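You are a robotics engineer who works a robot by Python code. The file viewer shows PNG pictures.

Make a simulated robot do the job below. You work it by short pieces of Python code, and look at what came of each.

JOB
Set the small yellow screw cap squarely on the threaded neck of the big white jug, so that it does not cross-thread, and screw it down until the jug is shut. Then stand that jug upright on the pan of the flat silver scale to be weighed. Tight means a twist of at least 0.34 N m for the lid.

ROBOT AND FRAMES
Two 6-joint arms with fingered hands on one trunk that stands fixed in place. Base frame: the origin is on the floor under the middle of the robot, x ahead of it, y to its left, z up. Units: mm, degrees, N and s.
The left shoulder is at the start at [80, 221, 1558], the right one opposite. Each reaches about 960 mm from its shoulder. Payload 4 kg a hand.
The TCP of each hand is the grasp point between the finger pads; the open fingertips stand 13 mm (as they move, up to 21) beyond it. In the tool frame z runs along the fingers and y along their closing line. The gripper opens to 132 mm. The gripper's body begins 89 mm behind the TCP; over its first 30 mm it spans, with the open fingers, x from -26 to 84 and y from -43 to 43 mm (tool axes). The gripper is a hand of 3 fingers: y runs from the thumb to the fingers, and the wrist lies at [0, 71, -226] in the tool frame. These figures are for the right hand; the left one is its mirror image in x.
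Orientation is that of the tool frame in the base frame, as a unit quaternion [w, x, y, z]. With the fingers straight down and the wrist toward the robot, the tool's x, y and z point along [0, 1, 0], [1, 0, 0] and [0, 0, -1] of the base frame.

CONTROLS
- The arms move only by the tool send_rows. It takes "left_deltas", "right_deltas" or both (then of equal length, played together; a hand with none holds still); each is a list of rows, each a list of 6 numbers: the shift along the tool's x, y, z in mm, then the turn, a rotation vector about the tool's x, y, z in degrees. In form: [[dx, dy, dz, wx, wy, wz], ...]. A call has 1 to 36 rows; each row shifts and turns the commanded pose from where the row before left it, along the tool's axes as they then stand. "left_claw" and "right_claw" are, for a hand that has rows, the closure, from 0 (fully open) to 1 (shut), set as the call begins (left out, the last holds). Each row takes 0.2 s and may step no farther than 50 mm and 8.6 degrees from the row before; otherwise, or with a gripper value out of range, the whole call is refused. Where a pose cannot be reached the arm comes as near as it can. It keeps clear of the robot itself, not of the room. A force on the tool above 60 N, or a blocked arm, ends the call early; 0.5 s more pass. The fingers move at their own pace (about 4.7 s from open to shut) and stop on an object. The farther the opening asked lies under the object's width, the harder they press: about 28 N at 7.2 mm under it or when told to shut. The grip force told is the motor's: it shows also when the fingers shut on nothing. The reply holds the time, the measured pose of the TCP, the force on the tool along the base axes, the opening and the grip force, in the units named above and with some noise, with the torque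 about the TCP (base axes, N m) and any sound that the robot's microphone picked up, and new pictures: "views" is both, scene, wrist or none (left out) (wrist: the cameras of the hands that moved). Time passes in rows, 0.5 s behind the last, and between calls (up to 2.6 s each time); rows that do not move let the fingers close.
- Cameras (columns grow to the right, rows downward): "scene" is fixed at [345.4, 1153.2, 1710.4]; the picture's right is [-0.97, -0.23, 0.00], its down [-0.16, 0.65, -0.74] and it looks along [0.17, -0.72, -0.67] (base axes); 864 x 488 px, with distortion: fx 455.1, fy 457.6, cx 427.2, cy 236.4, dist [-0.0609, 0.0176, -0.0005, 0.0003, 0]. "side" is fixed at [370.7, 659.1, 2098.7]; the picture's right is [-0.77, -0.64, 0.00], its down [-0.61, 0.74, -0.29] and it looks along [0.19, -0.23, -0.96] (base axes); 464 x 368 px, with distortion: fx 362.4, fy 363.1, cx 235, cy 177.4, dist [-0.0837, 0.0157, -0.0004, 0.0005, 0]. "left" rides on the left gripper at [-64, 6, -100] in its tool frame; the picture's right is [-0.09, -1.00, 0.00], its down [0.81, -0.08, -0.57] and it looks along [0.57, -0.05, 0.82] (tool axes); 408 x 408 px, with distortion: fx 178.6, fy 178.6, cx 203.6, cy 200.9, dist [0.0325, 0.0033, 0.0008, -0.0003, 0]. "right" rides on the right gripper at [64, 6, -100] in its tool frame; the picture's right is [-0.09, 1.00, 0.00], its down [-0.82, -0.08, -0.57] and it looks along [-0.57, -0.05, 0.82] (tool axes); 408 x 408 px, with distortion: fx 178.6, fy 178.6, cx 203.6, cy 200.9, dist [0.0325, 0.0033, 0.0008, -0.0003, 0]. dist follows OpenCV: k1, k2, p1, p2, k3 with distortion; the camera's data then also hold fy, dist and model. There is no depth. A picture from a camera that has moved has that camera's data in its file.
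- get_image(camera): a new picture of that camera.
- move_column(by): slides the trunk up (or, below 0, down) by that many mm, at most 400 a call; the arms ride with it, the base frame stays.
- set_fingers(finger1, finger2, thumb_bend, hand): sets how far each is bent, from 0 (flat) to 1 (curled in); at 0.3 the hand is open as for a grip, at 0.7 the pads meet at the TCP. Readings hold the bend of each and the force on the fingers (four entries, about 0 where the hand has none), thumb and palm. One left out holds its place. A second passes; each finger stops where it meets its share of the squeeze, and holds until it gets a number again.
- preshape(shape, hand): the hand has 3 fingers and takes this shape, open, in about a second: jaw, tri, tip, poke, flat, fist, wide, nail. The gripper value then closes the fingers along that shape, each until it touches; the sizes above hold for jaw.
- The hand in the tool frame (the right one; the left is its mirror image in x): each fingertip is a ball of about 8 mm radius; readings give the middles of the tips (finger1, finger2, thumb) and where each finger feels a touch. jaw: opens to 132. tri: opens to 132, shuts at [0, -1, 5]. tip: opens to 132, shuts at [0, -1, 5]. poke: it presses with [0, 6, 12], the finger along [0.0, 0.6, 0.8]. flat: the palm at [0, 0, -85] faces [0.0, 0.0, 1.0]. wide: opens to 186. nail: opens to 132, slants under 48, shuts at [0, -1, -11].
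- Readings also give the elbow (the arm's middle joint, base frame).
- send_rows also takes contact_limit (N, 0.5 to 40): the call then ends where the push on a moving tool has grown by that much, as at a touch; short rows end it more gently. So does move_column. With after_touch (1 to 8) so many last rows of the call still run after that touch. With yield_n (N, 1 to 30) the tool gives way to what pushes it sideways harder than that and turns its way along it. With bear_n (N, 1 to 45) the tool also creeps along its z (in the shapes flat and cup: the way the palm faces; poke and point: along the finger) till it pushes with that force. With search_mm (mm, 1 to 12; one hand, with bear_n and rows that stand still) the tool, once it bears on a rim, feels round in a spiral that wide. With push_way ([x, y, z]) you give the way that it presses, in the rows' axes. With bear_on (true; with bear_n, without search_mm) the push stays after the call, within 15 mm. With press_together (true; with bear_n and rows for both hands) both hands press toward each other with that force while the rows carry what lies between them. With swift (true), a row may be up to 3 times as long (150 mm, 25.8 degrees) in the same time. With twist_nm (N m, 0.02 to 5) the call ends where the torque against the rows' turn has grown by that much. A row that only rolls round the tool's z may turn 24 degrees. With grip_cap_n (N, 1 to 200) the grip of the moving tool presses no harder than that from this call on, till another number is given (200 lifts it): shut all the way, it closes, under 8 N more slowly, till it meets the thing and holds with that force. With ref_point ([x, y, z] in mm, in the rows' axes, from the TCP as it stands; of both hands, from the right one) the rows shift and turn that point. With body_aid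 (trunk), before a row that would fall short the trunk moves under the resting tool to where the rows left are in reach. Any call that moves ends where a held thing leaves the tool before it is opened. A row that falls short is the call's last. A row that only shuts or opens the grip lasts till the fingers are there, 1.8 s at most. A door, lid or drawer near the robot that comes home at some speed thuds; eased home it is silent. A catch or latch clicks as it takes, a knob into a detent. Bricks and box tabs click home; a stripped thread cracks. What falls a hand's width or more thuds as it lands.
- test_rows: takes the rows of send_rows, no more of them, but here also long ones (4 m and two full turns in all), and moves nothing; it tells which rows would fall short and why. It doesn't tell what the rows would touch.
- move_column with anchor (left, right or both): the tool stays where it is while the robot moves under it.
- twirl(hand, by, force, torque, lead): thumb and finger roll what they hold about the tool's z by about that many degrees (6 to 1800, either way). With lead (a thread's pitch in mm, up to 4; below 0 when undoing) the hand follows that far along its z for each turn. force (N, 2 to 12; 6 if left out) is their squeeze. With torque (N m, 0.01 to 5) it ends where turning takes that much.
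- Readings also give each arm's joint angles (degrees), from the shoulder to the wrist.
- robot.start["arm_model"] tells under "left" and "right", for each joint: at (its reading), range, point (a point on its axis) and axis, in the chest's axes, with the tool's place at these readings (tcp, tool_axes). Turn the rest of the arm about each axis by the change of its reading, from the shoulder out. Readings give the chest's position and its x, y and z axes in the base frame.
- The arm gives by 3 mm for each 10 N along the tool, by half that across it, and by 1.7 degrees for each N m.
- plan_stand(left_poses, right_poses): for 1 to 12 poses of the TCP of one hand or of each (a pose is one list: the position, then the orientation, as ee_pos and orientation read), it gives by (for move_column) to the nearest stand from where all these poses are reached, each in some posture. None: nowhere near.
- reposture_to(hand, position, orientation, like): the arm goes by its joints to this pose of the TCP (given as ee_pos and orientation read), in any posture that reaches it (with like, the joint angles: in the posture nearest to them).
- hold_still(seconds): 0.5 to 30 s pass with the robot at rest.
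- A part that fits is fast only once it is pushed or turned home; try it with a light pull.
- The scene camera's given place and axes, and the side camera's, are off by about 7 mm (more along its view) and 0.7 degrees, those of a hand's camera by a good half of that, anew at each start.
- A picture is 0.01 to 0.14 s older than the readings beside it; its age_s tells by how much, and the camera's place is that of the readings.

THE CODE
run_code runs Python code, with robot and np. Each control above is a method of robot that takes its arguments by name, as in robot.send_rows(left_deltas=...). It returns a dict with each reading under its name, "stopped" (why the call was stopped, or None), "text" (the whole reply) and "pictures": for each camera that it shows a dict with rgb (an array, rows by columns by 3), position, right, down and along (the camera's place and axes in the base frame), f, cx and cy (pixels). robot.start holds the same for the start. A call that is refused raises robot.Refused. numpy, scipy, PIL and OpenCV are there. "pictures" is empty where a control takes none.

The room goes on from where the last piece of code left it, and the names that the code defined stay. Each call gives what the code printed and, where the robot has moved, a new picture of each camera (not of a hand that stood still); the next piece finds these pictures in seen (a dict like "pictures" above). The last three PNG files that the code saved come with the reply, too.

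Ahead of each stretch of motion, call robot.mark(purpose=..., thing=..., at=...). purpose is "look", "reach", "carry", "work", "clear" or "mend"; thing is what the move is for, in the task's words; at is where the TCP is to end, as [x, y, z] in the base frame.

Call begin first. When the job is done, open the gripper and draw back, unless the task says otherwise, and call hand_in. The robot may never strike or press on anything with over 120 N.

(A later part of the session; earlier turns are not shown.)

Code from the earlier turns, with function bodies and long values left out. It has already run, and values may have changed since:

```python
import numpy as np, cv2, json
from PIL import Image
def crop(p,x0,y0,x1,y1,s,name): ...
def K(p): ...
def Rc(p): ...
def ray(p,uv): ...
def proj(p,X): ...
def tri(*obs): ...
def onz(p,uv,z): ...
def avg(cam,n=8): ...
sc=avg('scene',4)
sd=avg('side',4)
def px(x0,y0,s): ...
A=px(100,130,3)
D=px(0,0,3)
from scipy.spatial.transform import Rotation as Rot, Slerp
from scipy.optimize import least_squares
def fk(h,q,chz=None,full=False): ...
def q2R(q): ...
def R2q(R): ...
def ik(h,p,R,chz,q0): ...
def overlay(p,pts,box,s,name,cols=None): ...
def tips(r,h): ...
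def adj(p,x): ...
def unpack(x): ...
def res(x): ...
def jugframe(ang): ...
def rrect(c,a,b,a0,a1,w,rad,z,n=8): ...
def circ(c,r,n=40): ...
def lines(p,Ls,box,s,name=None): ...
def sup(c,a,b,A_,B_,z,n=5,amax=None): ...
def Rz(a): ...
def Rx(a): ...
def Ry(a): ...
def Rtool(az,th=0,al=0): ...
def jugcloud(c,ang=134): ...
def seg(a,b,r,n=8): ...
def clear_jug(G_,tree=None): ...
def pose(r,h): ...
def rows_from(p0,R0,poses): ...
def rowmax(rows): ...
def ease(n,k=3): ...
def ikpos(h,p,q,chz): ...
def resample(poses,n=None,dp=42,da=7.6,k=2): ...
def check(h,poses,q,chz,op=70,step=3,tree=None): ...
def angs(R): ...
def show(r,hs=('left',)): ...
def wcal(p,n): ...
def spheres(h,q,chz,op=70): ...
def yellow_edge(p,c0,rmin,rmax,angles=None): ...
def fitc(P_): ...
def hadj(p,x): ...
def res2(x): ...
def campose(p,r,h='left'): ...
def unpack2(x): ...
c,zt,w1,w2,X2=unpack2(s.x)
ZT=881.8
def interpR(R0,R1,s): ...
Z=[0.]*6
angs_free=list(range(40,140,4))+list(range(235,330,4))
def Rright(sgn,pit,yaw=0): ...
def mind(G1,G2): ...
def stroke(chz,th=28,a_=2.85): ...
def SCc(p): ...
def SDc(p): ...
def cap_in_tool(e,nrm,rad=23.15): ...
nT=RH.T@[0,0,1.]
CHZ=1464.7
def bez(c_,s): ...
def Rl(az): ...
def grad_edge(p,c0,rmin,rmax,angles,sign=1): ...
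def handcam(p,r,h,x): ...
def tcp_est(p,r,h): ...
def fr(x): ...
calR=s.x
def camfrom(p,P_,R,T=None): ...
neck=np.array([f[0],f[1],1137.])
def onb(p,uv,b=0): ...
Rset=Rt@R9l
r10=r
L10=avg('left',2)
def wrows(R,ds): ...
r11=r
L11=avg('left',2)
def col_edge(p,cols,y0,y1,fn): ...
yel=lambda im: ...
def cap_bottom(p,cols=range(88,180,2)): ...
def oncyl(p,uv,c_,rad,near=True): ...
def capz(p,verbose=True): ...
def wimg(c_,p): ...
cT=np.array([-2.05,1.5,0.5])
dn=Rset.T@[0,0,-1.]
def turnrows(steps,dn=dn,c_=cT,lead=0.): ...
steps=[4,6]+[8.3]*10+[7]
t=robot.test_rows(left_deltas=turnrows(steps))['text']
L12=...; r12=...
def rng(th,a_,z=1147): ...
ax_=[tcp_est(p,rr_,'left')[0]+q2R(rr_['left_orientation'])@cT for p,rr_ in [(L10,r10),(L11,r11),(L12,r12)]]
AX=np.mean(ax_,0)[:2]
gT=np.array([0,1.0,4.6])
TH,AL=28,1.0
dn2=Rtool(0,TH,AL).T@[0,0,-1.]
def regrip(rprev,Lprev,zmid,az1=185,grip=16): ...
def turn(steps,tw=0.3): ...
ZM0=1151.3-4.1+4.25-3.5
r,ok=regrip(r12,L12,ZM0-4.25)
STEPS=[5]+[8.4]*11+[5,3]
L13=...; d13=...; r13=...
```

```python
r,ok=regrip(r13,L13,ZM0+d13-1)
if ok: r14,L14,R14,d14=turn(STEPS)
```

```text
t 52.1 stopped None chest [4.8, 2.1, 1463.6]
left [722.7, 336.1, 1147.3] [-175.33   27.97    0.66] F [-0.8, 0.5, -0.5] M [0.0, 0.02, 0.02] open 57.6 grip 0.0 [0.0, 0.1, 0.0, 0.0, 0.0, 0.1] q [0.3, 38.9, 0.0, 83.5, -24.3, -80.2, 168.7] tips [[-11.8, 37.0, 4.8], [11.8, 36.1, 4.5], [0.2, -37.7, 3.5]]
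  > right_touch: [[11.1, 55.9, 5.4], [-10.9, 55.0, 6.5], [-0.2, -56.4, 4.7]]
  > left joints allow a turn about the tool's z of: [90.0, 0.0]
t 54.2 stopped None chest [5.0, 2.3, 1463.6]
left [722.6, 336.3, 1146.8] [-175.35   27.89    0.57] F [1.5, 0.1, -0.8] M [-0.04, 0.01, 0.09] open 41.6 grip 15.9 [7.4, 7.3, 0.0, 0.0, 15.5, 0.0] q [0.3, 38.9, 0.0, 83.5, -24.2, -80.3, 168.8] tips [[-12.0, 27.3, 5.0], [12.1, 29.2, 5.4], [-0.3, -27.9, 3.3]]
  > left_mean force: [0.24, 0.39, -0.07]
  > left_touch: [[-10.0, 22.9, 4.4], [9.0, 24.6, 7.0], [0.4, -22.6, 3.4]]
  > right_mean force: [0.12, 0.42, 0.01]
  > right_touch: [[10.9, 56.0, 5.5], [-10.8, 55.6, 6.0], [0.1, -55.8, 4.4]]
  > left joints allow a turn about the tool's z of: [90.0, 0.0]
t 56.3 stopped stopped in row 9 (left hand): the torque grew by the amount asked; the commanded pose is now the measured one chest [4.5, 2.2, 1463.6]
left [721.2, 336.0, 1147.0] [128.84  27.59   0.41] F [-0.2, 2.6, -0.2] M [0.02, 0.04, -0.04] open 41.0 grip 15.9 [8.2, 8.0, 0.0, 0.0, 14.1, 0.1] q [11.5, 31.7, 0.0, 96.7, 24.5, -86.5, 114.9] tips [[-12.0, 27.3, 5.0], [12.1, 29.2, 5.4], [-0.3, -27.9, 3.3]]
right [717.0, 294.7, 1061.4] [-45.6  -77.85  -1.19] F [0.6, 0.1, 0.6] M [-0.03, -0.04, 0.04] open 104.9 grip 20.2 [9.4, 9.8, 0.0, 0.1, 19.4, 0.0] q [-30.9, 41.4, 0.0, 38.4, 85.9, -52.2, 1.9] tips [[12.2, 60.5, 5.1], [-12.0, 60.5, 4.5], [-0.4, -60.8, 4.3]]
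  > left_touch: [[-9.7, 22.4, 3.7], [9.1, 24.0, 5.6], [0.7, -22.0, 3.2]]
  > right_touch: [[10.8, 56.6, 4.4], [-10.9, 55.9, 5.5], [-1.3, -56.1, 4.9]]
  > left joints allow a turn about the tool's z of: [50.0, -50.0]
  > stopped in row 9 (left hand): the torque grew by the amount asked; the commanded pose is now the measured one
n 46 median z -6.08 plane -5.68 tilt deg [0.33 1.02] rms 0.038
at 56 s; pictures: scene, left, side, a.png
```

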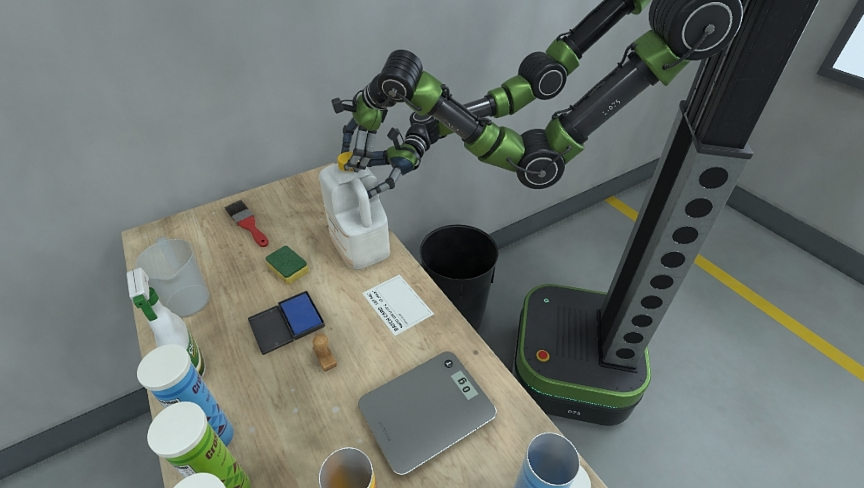

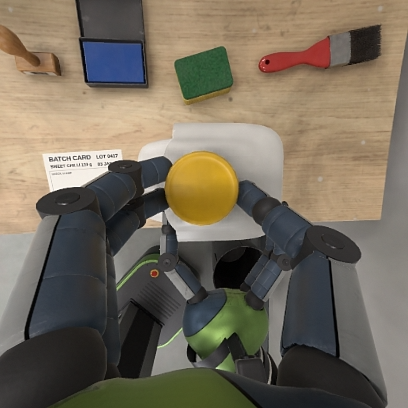

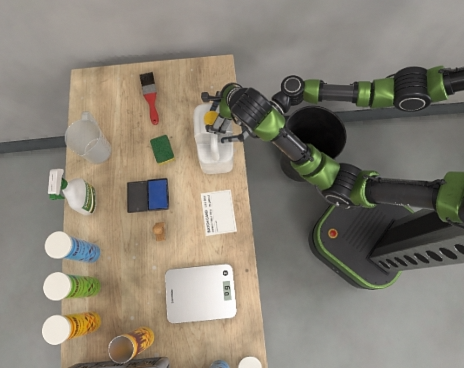

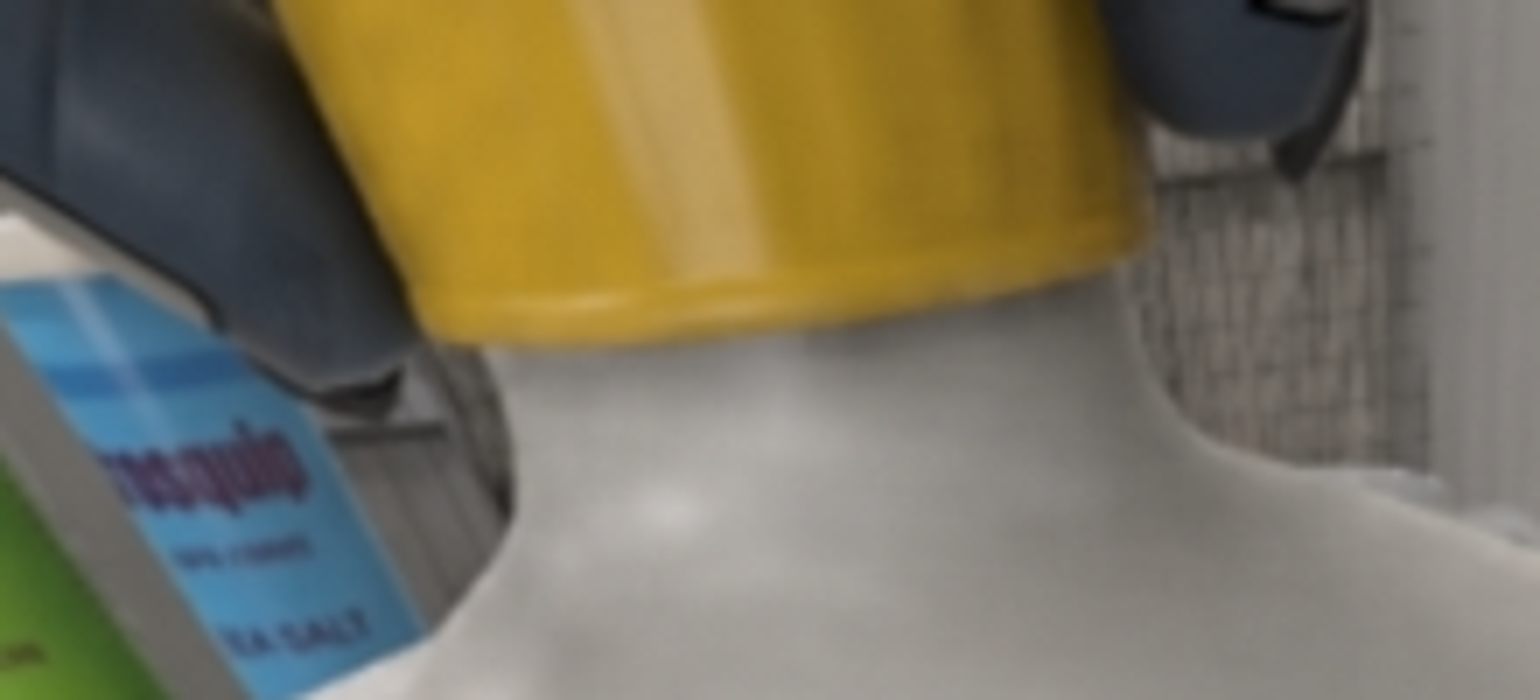

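```python
r=robot.send_rows(left_deltas=turnrows([.9]*4,dn2,gT),twist_nm=0.55);show(r,('left','right'));r15=r
```

```text
t 57.5 stopped None chest [4.6, 2.4, 1463.9]
left [721.7, 336.3, 1147.0] [125.94  27.63   0.33] F [-0.5, 0.7, 0.1] M [0.0, 0.02, 0.25] open 40.9 grip 15.8 [7.5, 9.2, 0.1, 0.0, 15.8, 0.1] q [12.2, 31.8, 0.0, 96.3, 26.9, -87.5, 112.3] tips [[-12.0, 27.3, 5.0], [12.1, 29.2, 5.4], [-0.3, -27.9, 3.3]]
right [717.3, 294.9, 1061.4] [-45.6  -77.85  -1.19] F [-0.8, -0.5, 0.6] M [-0.04, 0.02, -0.18] open 104.8 grip 19.9 [9.3, 9.7, 0.0, 0.0, 19.3, 0.0] q [-30.8, 41.5, 0.0, 38.4, 85.9, -52.2, 1.9] tips [[12.2, 60.5, 5.1], [-12.0, 60.5, 4.5], [-0.4, -60.8, 4.3]]
  > left_touch: [[-10.3, 22.2, 3.9], [9.8, 24.3, 6.0], [0.9, -22.4, 3.3]]
  > right_touch: [[10.8, 55.6, 5.4], [-11.2, 56.6, 5.9], [0.5, -54.6, 4.8]]
  > left joints allow a turn about the tool's z of: [40.0, -60.0]
at 57 s; pictures: scene, side
```

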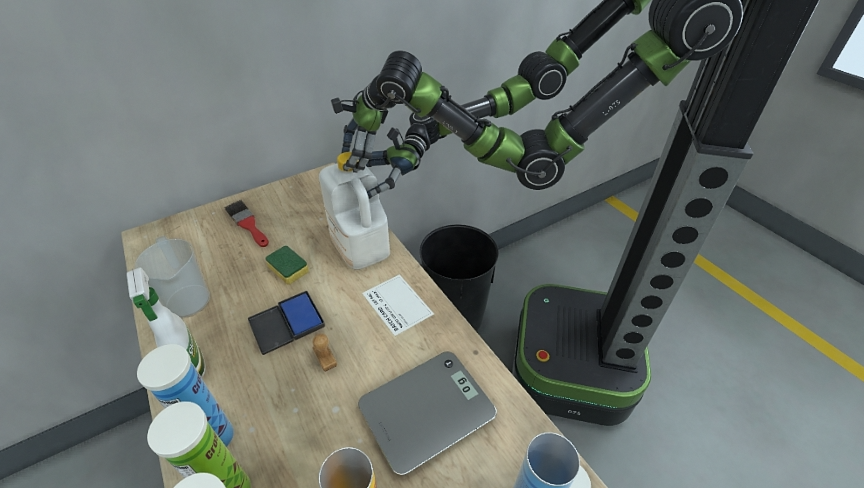

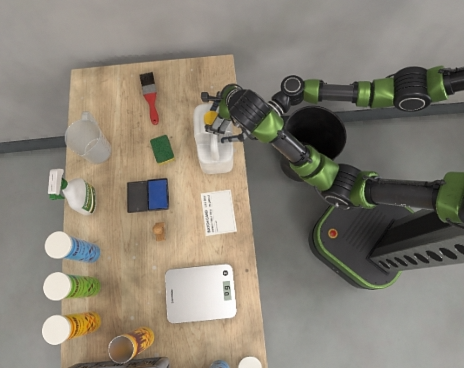

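```python
r=robot.send_rows(left_deltas=turnrows([1.]*4,dn2,gT),twist_nm=0.35,grip_cap_n=20);show(r,('left','right'));r16=r
```

```text
t 58.6 stopped None chest [4.5, 2.2, 1463.9]
left [721.4, 336.2, 1146.8] [122.41  27.55   0.55] F [0.5, 0.6, 0.0] M [-0.02, 0.08, 0.43] open 41.1 grip 20.0 [9.5, 10.1, 0.0, 0.0, 17.7, 0.0] q [13.1, 31.9, 0.0, 96.1, 29.8, -88.8, 109.1] tips [[-12.0, 27.3, 5.0], [11.9, 27.6, 5.2], [0.1, -29.2, 4.1]]
right [717.4, 294.9, 1061.4] [-45.28 -77.82  -1.58] F [-1.7, 0.2, -0.8] M [0.01, 0.02, -0.26] open 104.8 grip 19.8 [9.3, 9.9, 0.0, 0.0, 19.3, 0.0] q [-30.9, 41.4, 0.0, 38.5, 85.9, -51.9, 2.0] tips [[12.2, 60.5, 5.1], [-12.0, 60.5, 4.5], [-0.4, -60.8, 4.3]]
  > left_touch: [[-9.6, 23.0, 3.4], [11.5, 23.4, 5.5], [-0.9, -22.6, 3.8]]
  > right_touch: [[10.9, 55.6, 4.6], [-11.2, 56.4, 5.7], [0.2, -54.9, 4.9]]
  > left joints allow a turn about the tool's z of: [40.0, -60.0]
at 59 s; pictures: scene, left, side
```

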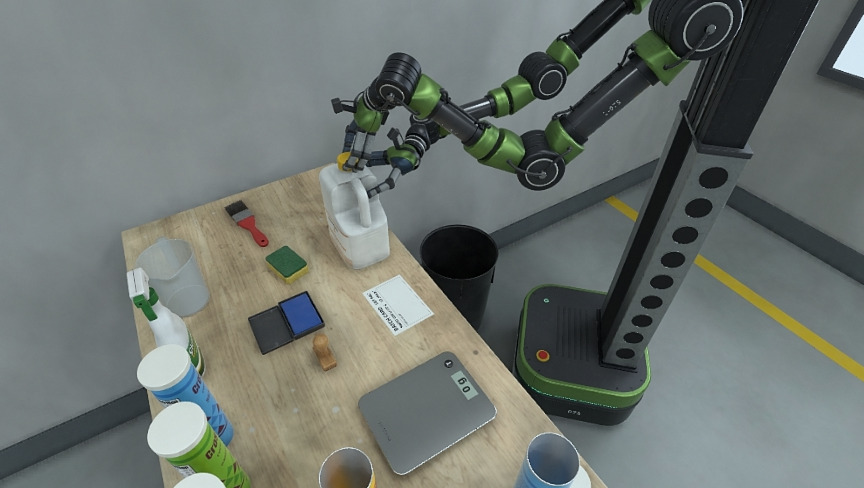

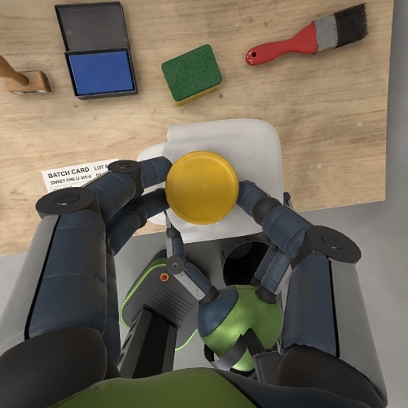

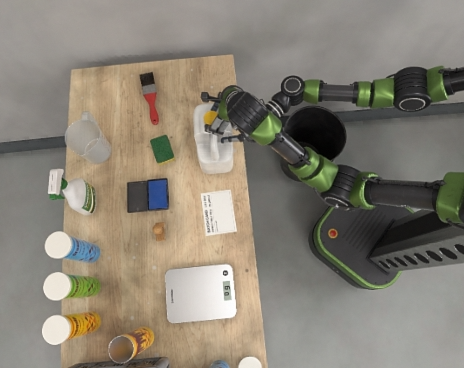

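```python
r=robot.send_rows(left_deltas=turnrows([1.1]*2,dn2,gT),twist_nm=0.25);show(r,('left','right'));r17=r
L17=avg('left',1);R17=avg('right',2);sc17=avg('scene',2);sd17=avg('side',2);capz(R17);crop(R17,20,0,240,100,7,'a.png')
Image.fromarray(np.hstack([lines(p,[],(120,100,300,270),5) for p in (L14,L17)])).save('b.png')
```

```text
t 59.3 stopped None chest [4.6, 2.2, 1463.9]
left [721.0, 336.2, 1146.9] [120.21  27.31   0.55] F [1.0, 0.3, 0.3] M [0.0, 0.06, 0.52] open 41.1 grip 19.7 [9.5, 10.3, 0.0, 0.0, 16.3, 0.0] q [13.7, 32.2, 0.0, 95.7, 31.6, -90.0, 107.4] tips [[-12.0, 27.3, 5.0], [11.9, 27.6, 5.2], [0.1, -29.2, 4.1]]
right [717.4, 294.9, 1061.3] [-46.23 -77.81  -0.82] F [-0.5, -0.6, 0.1] M [-0.03, 0.0, -0.41] open 104.8 grip 20.1 [9.2, 9.6, 0.0, 0.1, 19.2, 0.0] q [-31.0, 41.3, 0.0, 38.7, 85.8, -51.8, 2.1] tips [[12.2, 60.5, 5.1], [-12.0, 60.5, 4.5], [-0.4, -60.8, 4.3]]
  > left_touch: [[-11.6, 23.1, 3.8], [10.3, 23.1, 6.0], [-0.5, -23.0, 4.2]]
  > right_touch: [[10.7, 55.4, 5.9], [-10.0, 56.0, 6.4], [0.0, -54.3, 4.7]]
  > left joints allow a turn about the tool's z of: [40.0, -60.0]
n 46 median z -6.07 plane -5.65 tilt deg [0.36 1.1 ] rms 0.039
at 59 s; pictures: scene, side, a.png, b.png
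```

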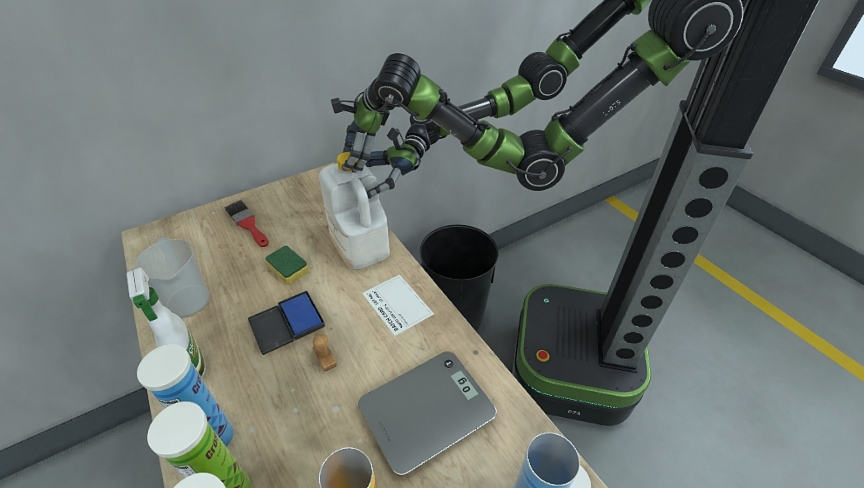

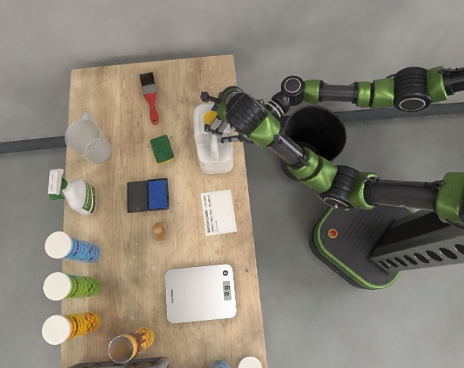

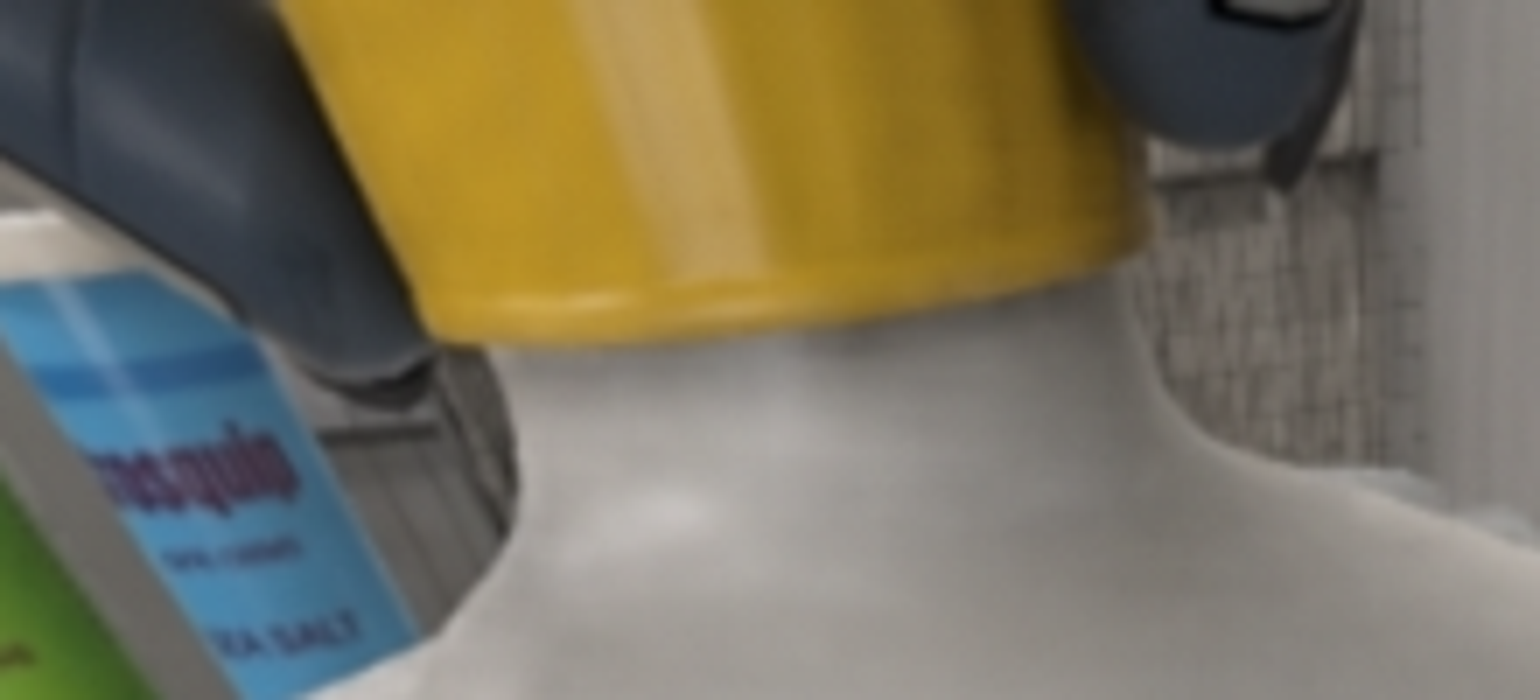

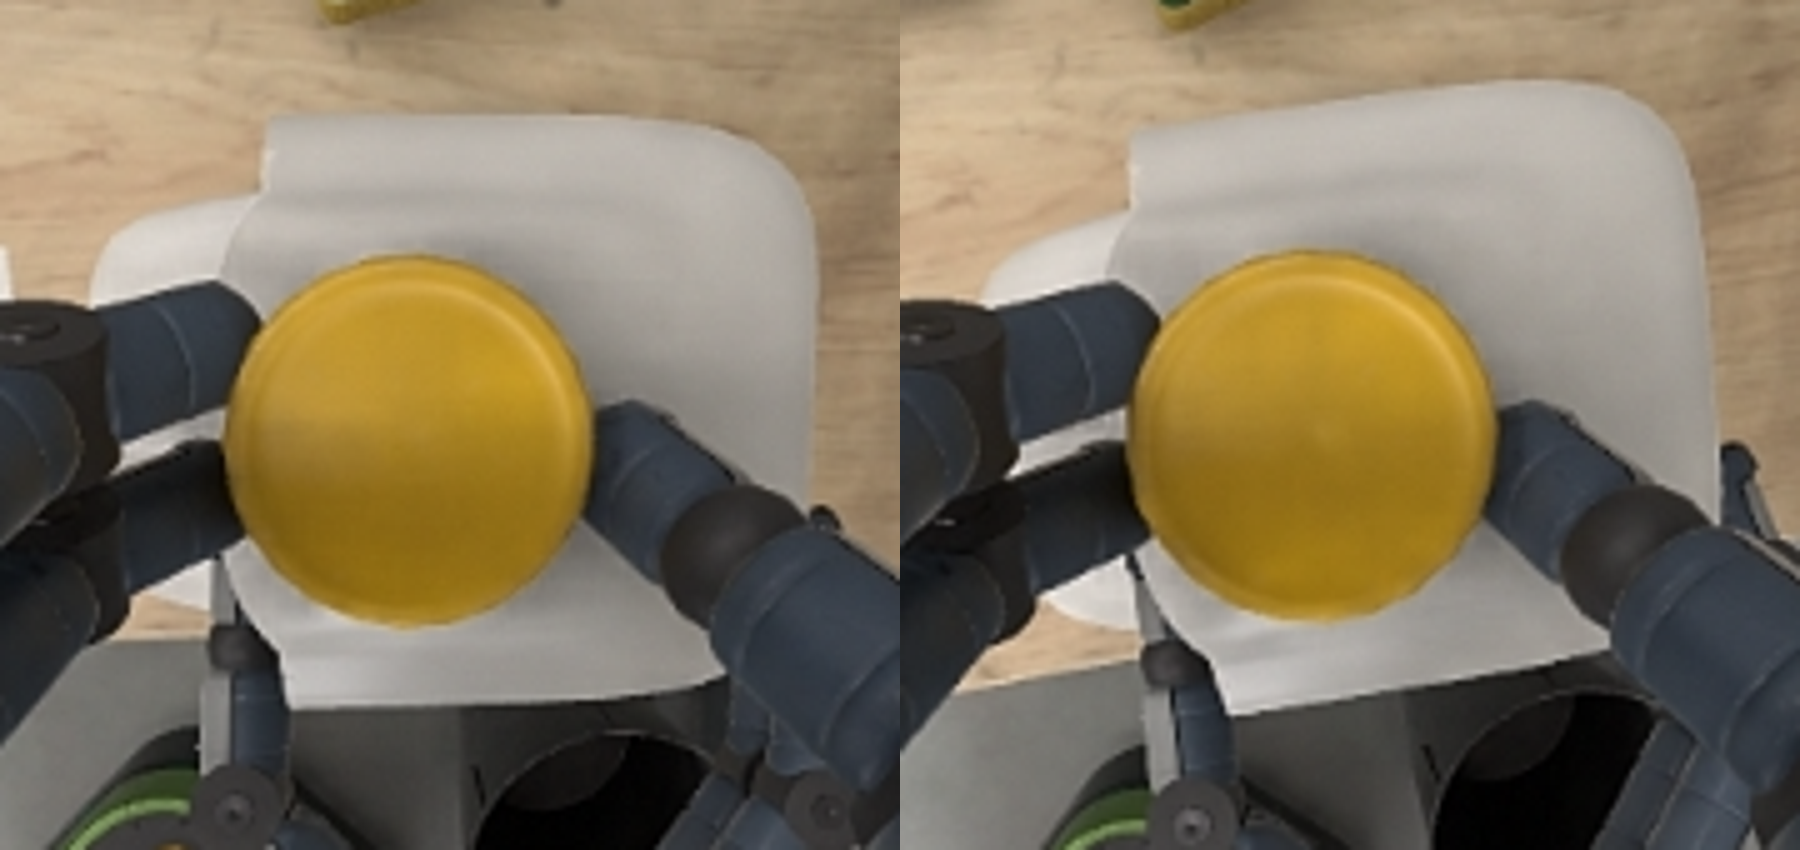

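```python
for z in [896,899,902]:
    c_a=np.array([onz(SCc(sc),a,z) for a in [A(1046,655),A(1199,857),A(893,1044),A(766,810)]]);c_b=np.array([onz(SDc(sd),a,z) for a in [D(697,791),D(712,954),D(501,971),D(495,808)]])
    print(z,c_a.mean(0),c_b.mean(0))
cs_=np.array([(onz(SCc(sc),a,899)+onz(SDc(sd),b,899))/2 for a,b in [(A(1046,655),D(697,791)),(A(1199,857),D(712,954)),(A(893,1044),D(501,971)),(A(766,810),D(495,808))]])
SC=cs_.mean(0);su=(cs_[2]+cs_[3]-cs_[0]-cs_[1]);su/=np.linalg.norm(su);sang=np.degrees(np.arctan2(su[1],su[0]));print(SC,sang)
print('stamp',tri((SCc(sc),A(661,634)),(SDc(sd),D(474,686))),'button',(X2['button']-SC)@su,'disp',(X2['disp']-SC)@su)
goal=SC+17*su;ga,gb=jugframe(sang+180)
Ls=[rrect(SC,ga,gb,-109,109,169,15,899),sup(goal,ga,gb,83,57,899,6)]
a2,b2=jugframe(132.5)
Ls2=Ls+[sup(neck,a2,b2,83,57,ZT+5,6)]
lines(SCc(sc17),Ls2,(280,130,560,488),3,'a.png');lines(SDc(sd17),Ls2,(110,90,290,368),4,'b.png');
```

```text
896 [447.37 740.99 896.  ] [445.75 741.82 896.  ]
899 [447.01 742.47 899.  ] [445.57 741.62 899.  ]
902 [446.64 743.96 902.  ] [445.38 741.42 902.  ]
[446.29 742.05 899.  ] 44.591290889372104
stamp (array([680.6, 675.1, 938.7]), [0.8, 0.8]) button -85.28308500700034 disp -86.70157007920922
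at 59 s; pictures: a.png, b.png
```

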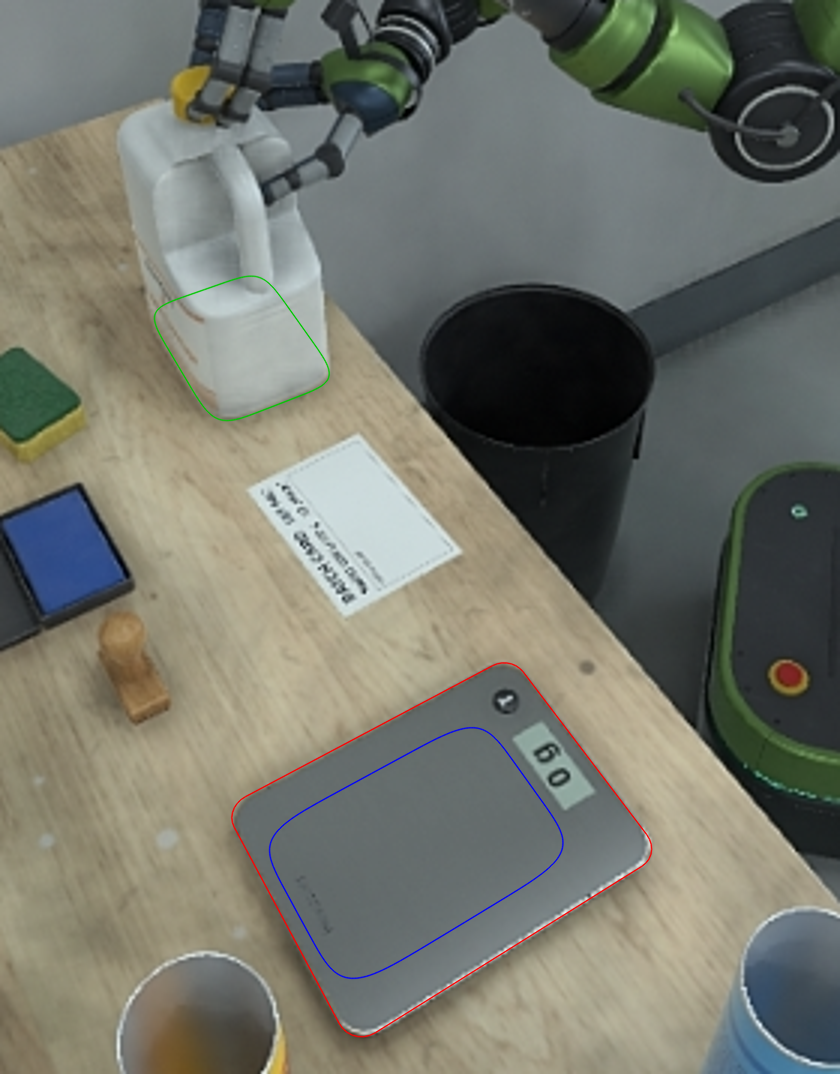

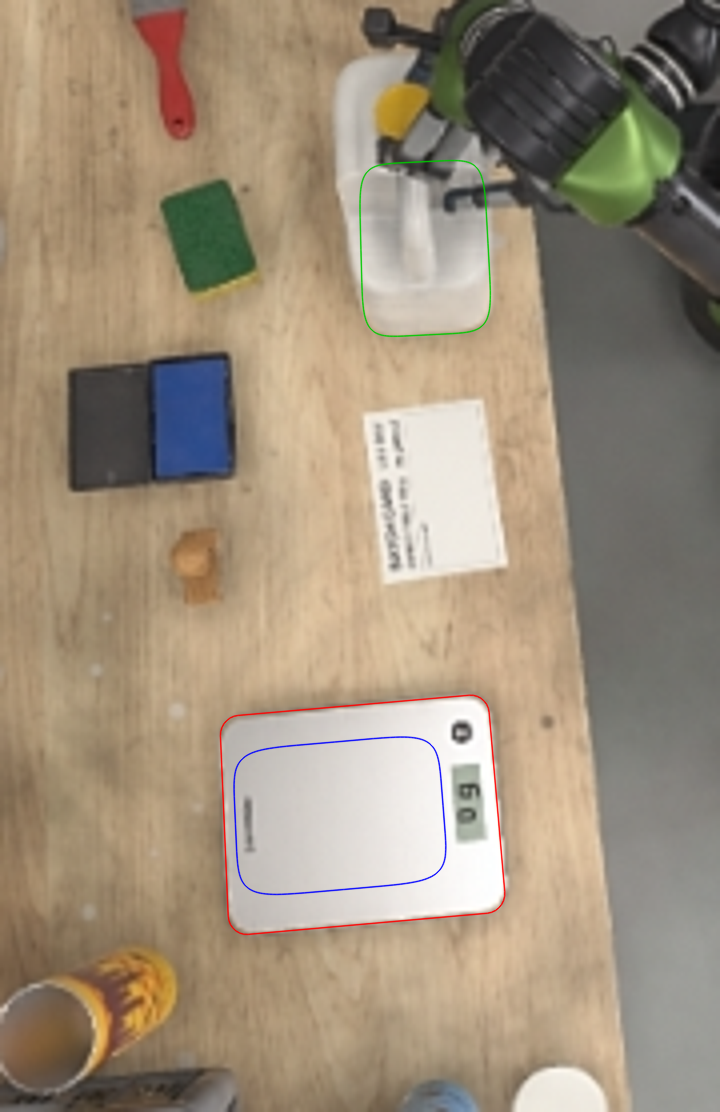

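```python
pc,Rcur=tcp_est(R17,r17,'right');back=pc-115*Rcur[:,2]
poses=[(pc+(back-pc)*s_,Rcur) for s_ in ease(7,2)]
Qr=check('right',poses,r17['right_joint angles'],CHZ,132,6);GL=spheres('left',r17['left_joint angles'],CHZ,42);m_=min(mind(GL,spheres('right',q,CHZ,132)) for q in Qr);print(m_)
if m_[0]>20:
    robot.mark(purpose='clear',thing='big white jug',at=[float(v) for v in back])
    r=robot.send_rows(right_deltas=[Z]*3+rows_from(pc,Rcur,poses),right_claw=0.0);show(r,('left','right'));r18=r
    L18=avg('left',1);R18=avg('right',2);sc18=avg('scene',2);sd18=avg('side',2)
    crop(R18,60,0,300,270,4,'a.png')
    Image.fromarray(np.hstack([lines(SCc(sc18),[sup(neck,*jugframe(a),83,57,ZT+5,6)],(305,140,415,280),6) for a in (128,132)])).save('b.png')
```

```text
0 [ 711.  290. 1062.] [-31.  41.   0.  40.  85. -52.   3.] dq 1 e 0.0 jug fing 3 tab 157 wall 341
6 [ 635.  218. 1085.] [-28.  19.   0.  79.  73. -58.  24.] dq 2 e 0.0 jug fing 73 tab 187 wall 339
(62, 'fing', 'fing')
t 63.4 stopped None chest [4.4, 2.7, 1464.7]
left [721.3, 336.2, 1146.8] [119.48  27.24   0.6 ] F [0.0, -0.8, -1.0] M [-0.01, 0.04, 0.1] open 41.1 grip 20.6 [9.3, 11.2, 0.1, 0.0, 19.7, 0.1] q [13.9, 32.4, 0.0, 95.2, 32.2, -90.3, 106.6] tips [[-12.0, 27.3, 5.0], [11.9, 27.6, 5.2], [1.0, -28.9, 3.3]]
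right [634.0, 216.9, 1086.4] [-44.54 -77.67  -1.93] F [-0.5, 0.6, 0.7] M [-0.03, -0.02, -0.04] open 131.4 grip 0.1 [0.0, 0.1, 0.0, 0.1, 0.0, 0.0] q [-27.9, 18.4, 0.0, 80.3, 73.3, -58.9, 23.8] tips [[12.3, 74.2, 5.4], [-12.5, 74.3, 4.3], [-0.4, -74.4, 3.9]]
  > left_touch: [[-9.3, 22.6, 4.6], [10.3, 23.3, 5.7], [0.2, -22.9, 3.2]]
  > right joints allow a turn about the tool's z of: [90.0, -250.0]
at 63 s; pictures: scene, right, side, a.png, b.png
```

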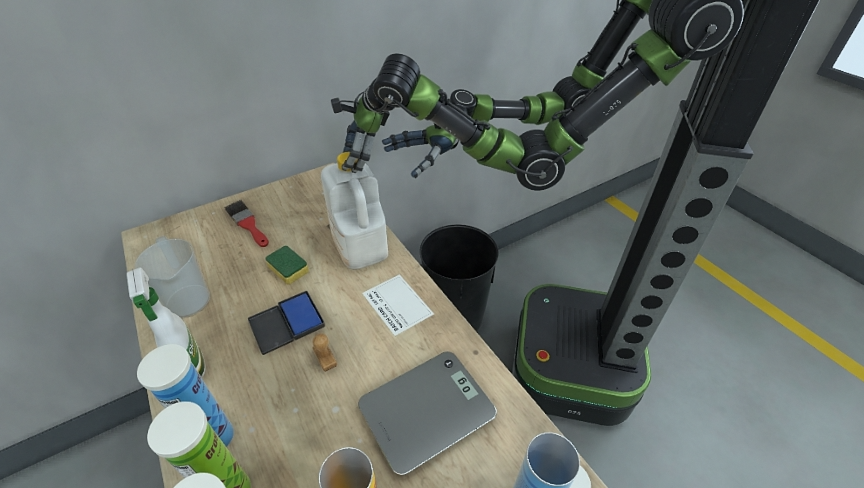

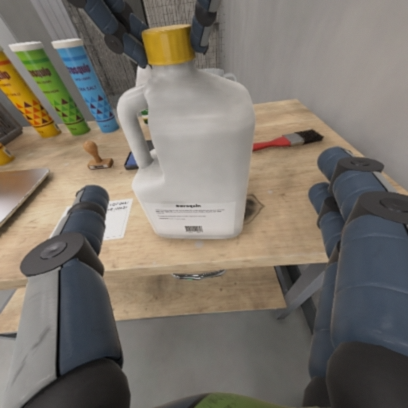

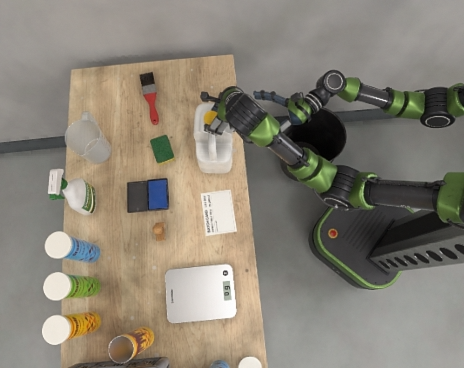

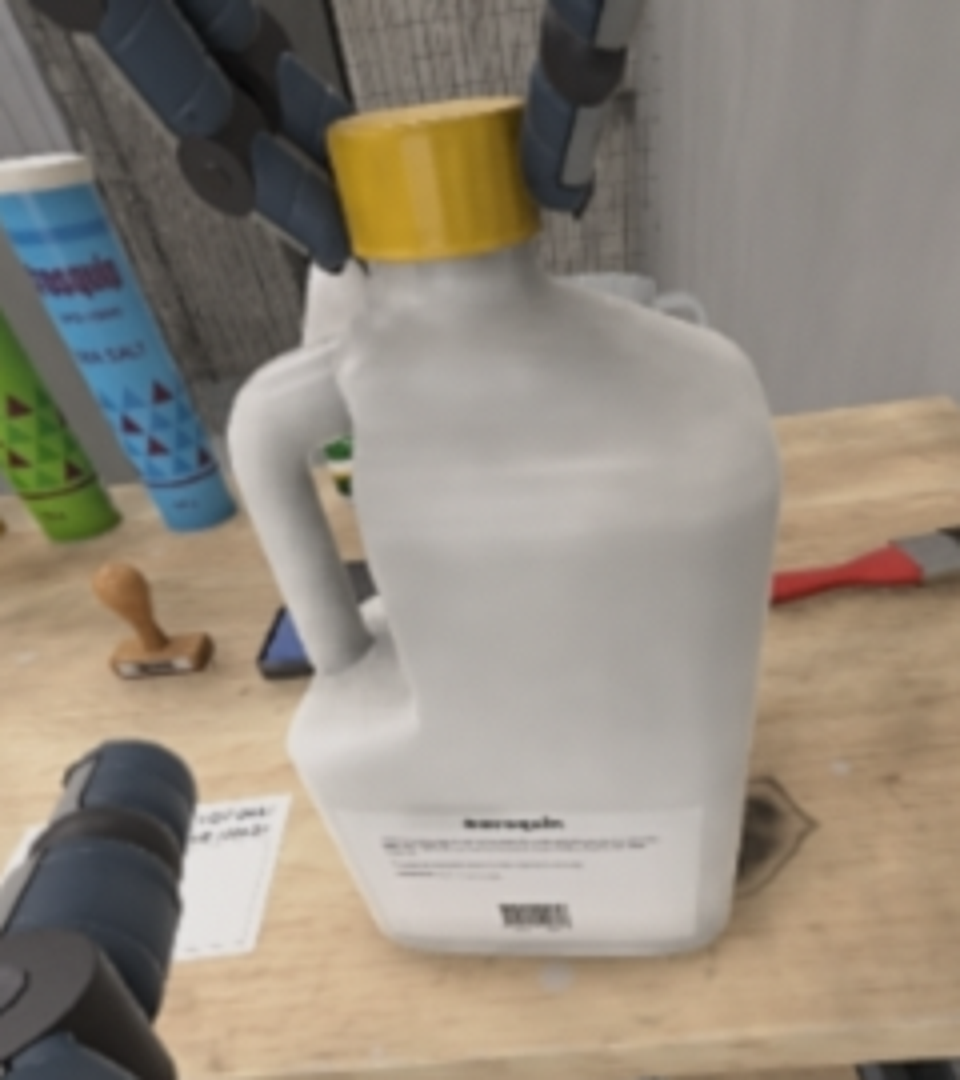

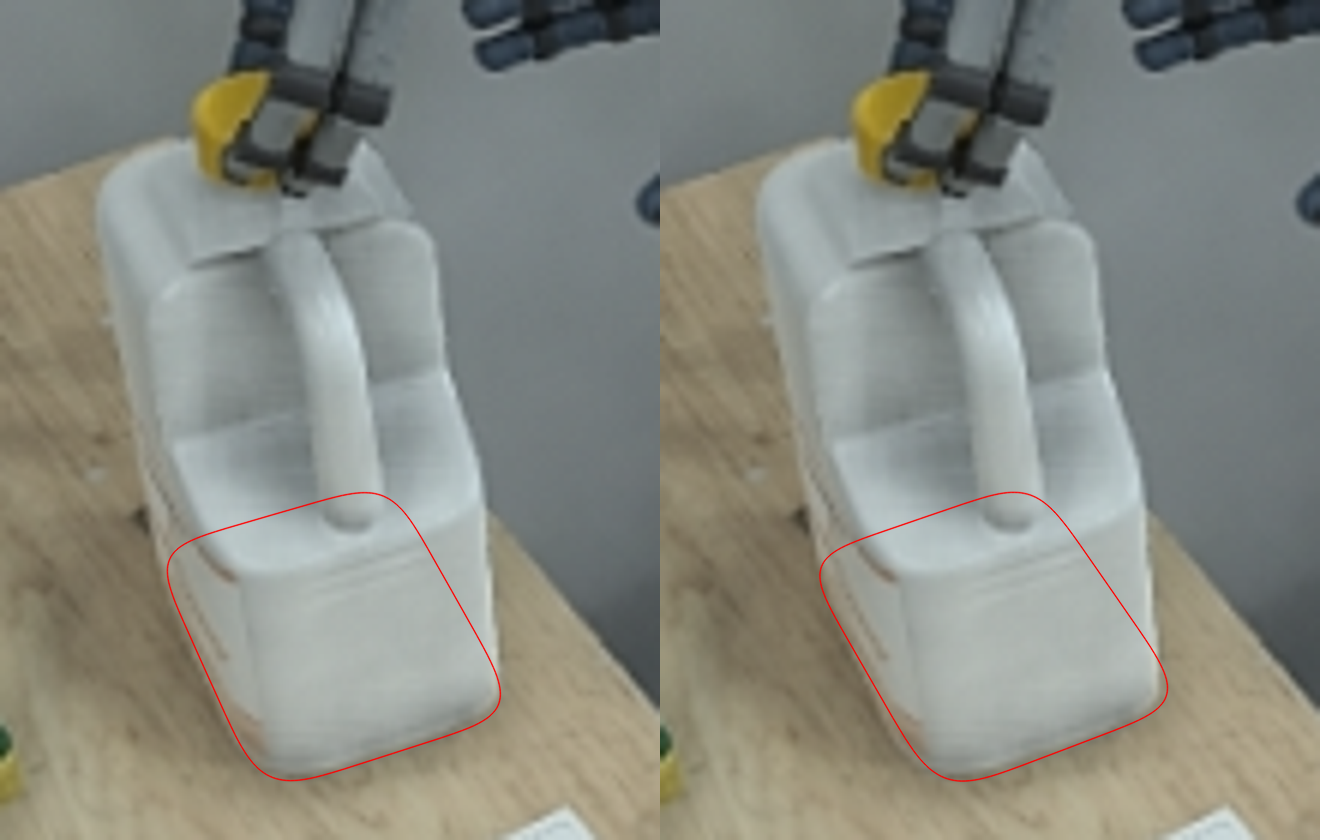

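```python
P18,R18l=tcp_est(L18,r18,'left');g18=P18+R18l@gT
ROT=sang+180-127.5;Rend=Rz(ROT)@R18l;gend=np.r_[goal[:2],g18[2]+899-ZT];Pend=gend-Rend@gT;print(g18,gend,ROT)
robot.mark(purpose='carry',thing='big white jug',at=[float(v) for v in Pend])
r=robot.send_rows(left_deltas=wrows(R18l,[[0,0,2],[0,0,3],[0,0,5],[0,0,5],[0,0,5],[0,0,5]]),grip_cap_n=25,contact_limit=16);show(r);r19=r
L19=avg('left',1);R19=avg('right',2);sc19=avg('scene',2)
print([cap_in_tool(yellow_edge(p,(201,187),29,44,angs_free),nT) for p in (L18,L19)])
Image.fromarray(np.hstack([lines(p,[],(80,0,290,270),4) for p in (R18,R19)])).save('a.png')
lines(SCc(sc19),[sup(neck,*jugframe(127),83,57,ZT+30,6)],(305,130,415,280),6,'b.png');
```

```text
[ 722.95  337.61 1141.18] [ 458.39  753.98 1158.38] 97.09129088937209
t 65.2 stopped None chest [5.1, 2.6, 1464.0]
left [721.8, 336.7, 1169.6] [119.34  27.49   0.51] F [-0.9, -0.1, -8.9] M [0.13, 0.05, 0.01] open 37.8 grip 25.2 [11.6, 15.2, 0.0, 0.1, 19.2, 0.0] q [13.9, 34.3, 0.0, 96.8, 32.3, -93.2, 108.3] tips [[-11.8, 20.4, 3.5], [12.4, 31.1, 6.5], [0.0, -26.7, 3.2]]
  > left_touch: [[-7.1, 20.5, 11.0], [11.1, 25.7, 5.8], [0.5, -19.9, 3.6]]
  > left joints allow a turn about the tool's z of: [30.0, -60.0]
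[array([-4.53,  0.52, -3.64]), array([-11.96,   2.31, -15.39])]
at 66 s; pictures: scene, left, side, a.png, b.png
```

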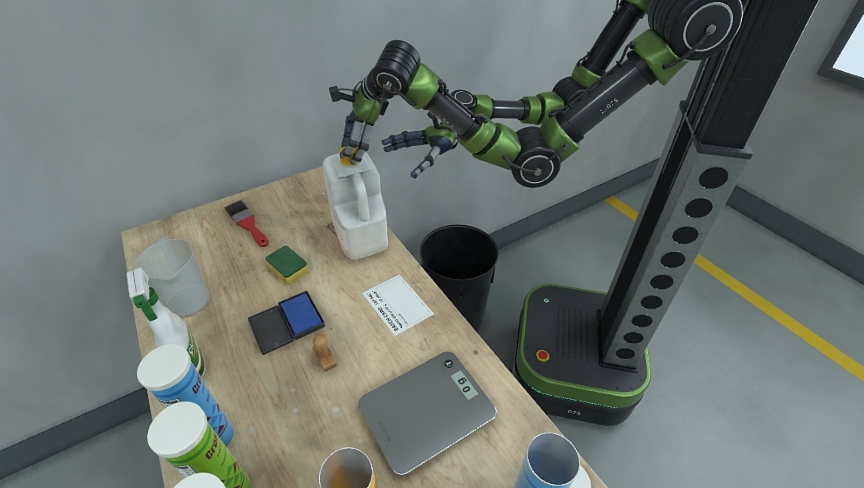

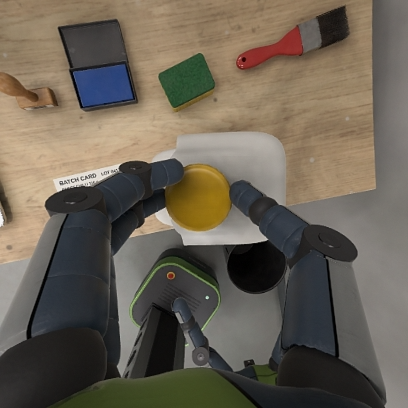

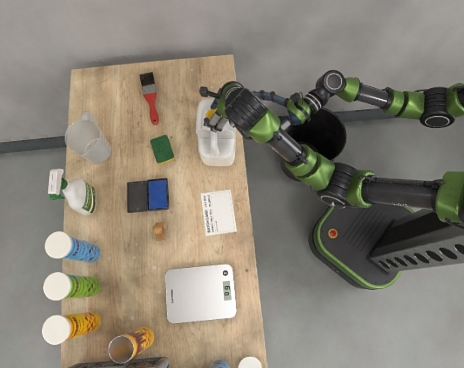

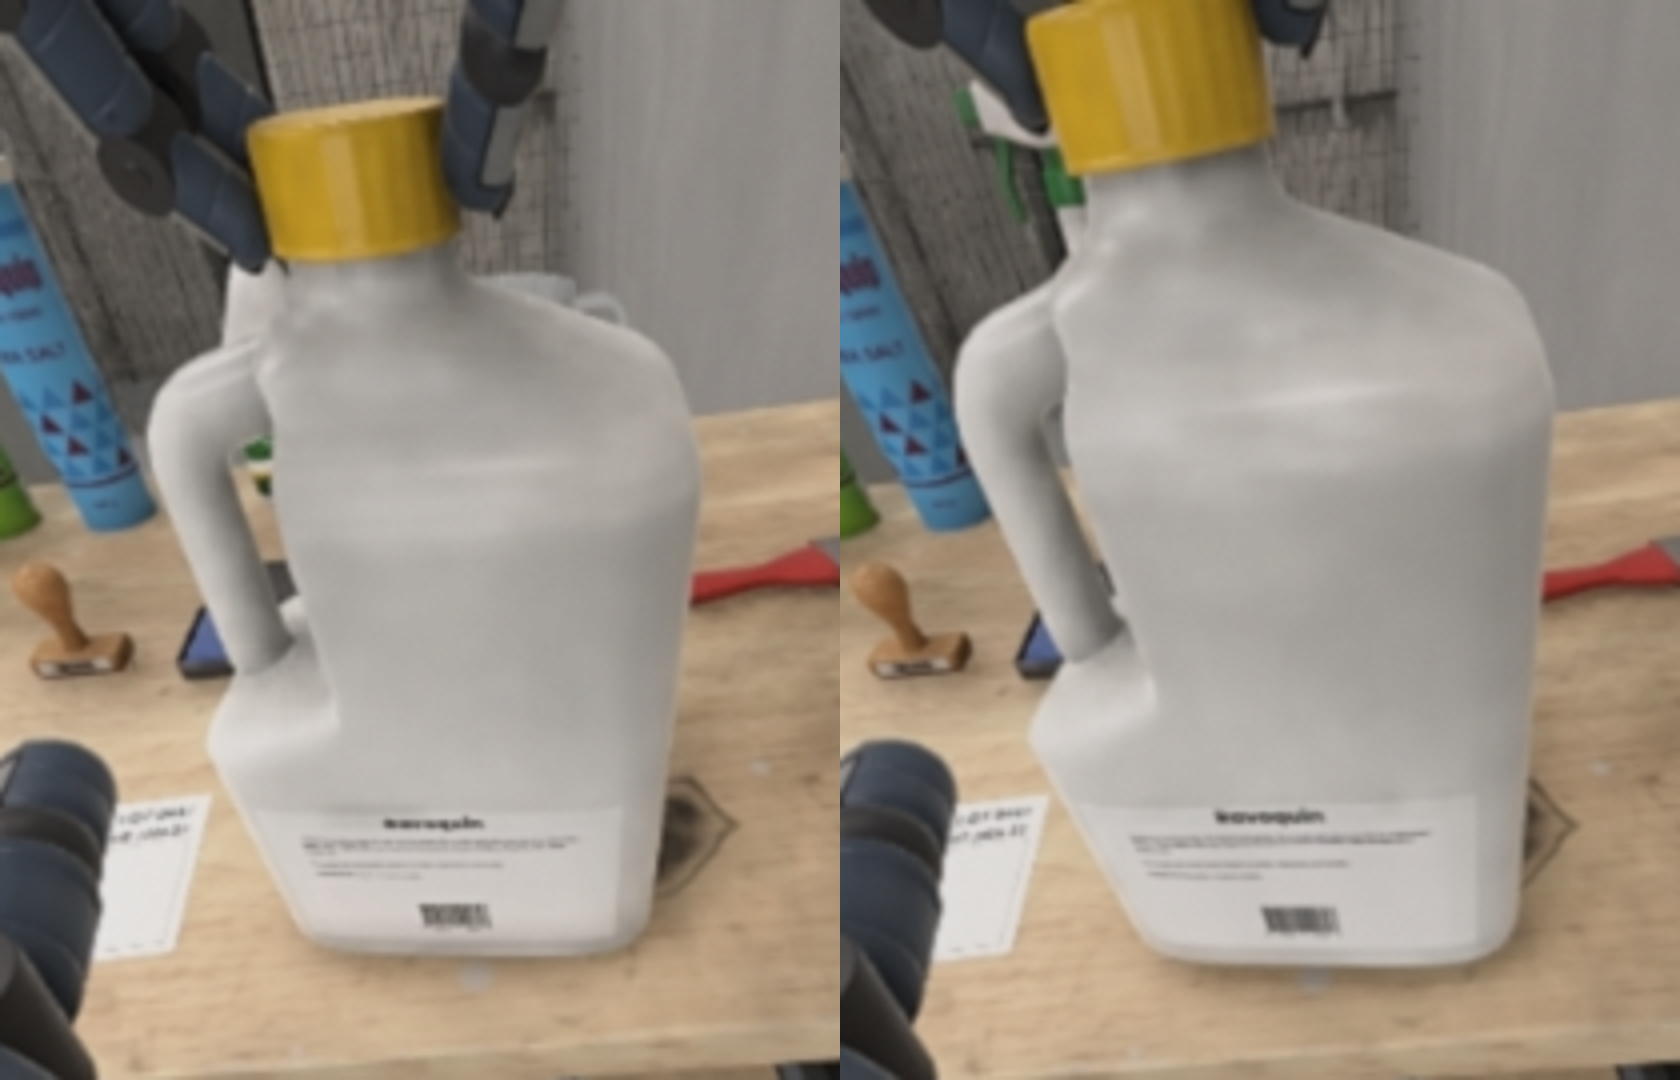

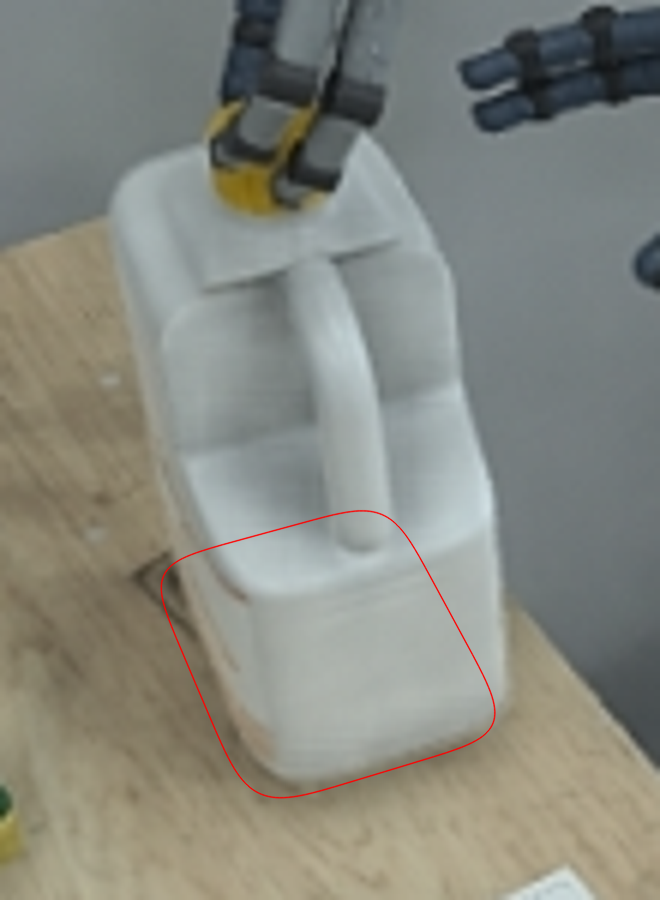

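```python
V0=px(80,0,4);V1=lambda X,Y:V0(X-840,Y)
R18c=handcam(R18,r18,'right',calR);a3,b3=jugframe(127.5)
def onface(uv,b):
    o,d=ray(R18c,uv);return o+d*(((neck+b*b3)-o)@b3)/(d@b3)
fe=[(V0(433,824),V1(1268,817),-57),(V0(455,917),V1(1300,920),-57),(V0(618,807),V1(1476,795),-53),(V0(338,722),V1(1156,700),-57),(V0(367,250),V1(1176,155),0),(V0(272,668),V1(1098,650),-8)]
Pw=np.array([onface(a,b) for a,_,b in fe]);uvR=np.array([b for _,b,_ in fe])
S18=px(305,140,6);S19=px(305,130,6)
fs=[(S18(192,266),S19(203,290),1104),(S18(378,217),S19(396,243),1104),(S18(173,440),S19(186,457),1027),(S18(445,372),S19(456,390),1027),(S18(348,530),S19(362,548),1010)]
Ps=np.array([onz(SCc(sc),a,z) for a,_,z in fs]);uvS=np.array([b for _,b,_ in fs])
def mv(P_,x): return (P_-g18)@Rot.from_rotvec(np.radians(x[3:])).as_matrix().T+g18+x[:3]
s=least_squares(lambda x:np.r_[(proj(R18c,mv(Pw,x))-uvR).ravel(),(proj(SCc(sc),mv(Ps,x))-uvS).ravel()*1.5],np.zeros(6));xj=s.x;print(xj,np.abs(s.fun).max())
base=sup(neck,a3,b3,78,52,ZT,6);bm=mv(base,xj);print('base centre shift',bm.mean(0)-base.mean(0),'lowest',bm[:,2].min()-ZT,'highest',bm[:,2].max()-ZT,'edge margin',((bm[:,0]+bm[:,1]-927)/1.414).min())
```

```text
[-6.88 -2.   17.18 -3.49 -0.22 -2.31] 1.8825754923015552
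base centre shift [ -6.09 -17.73  17.52] lowest 12.376217098496795 highest 22.72936168462013 edge margin 18.17209275728827
at 66 s; pictures: none, as the robot has not moved
```

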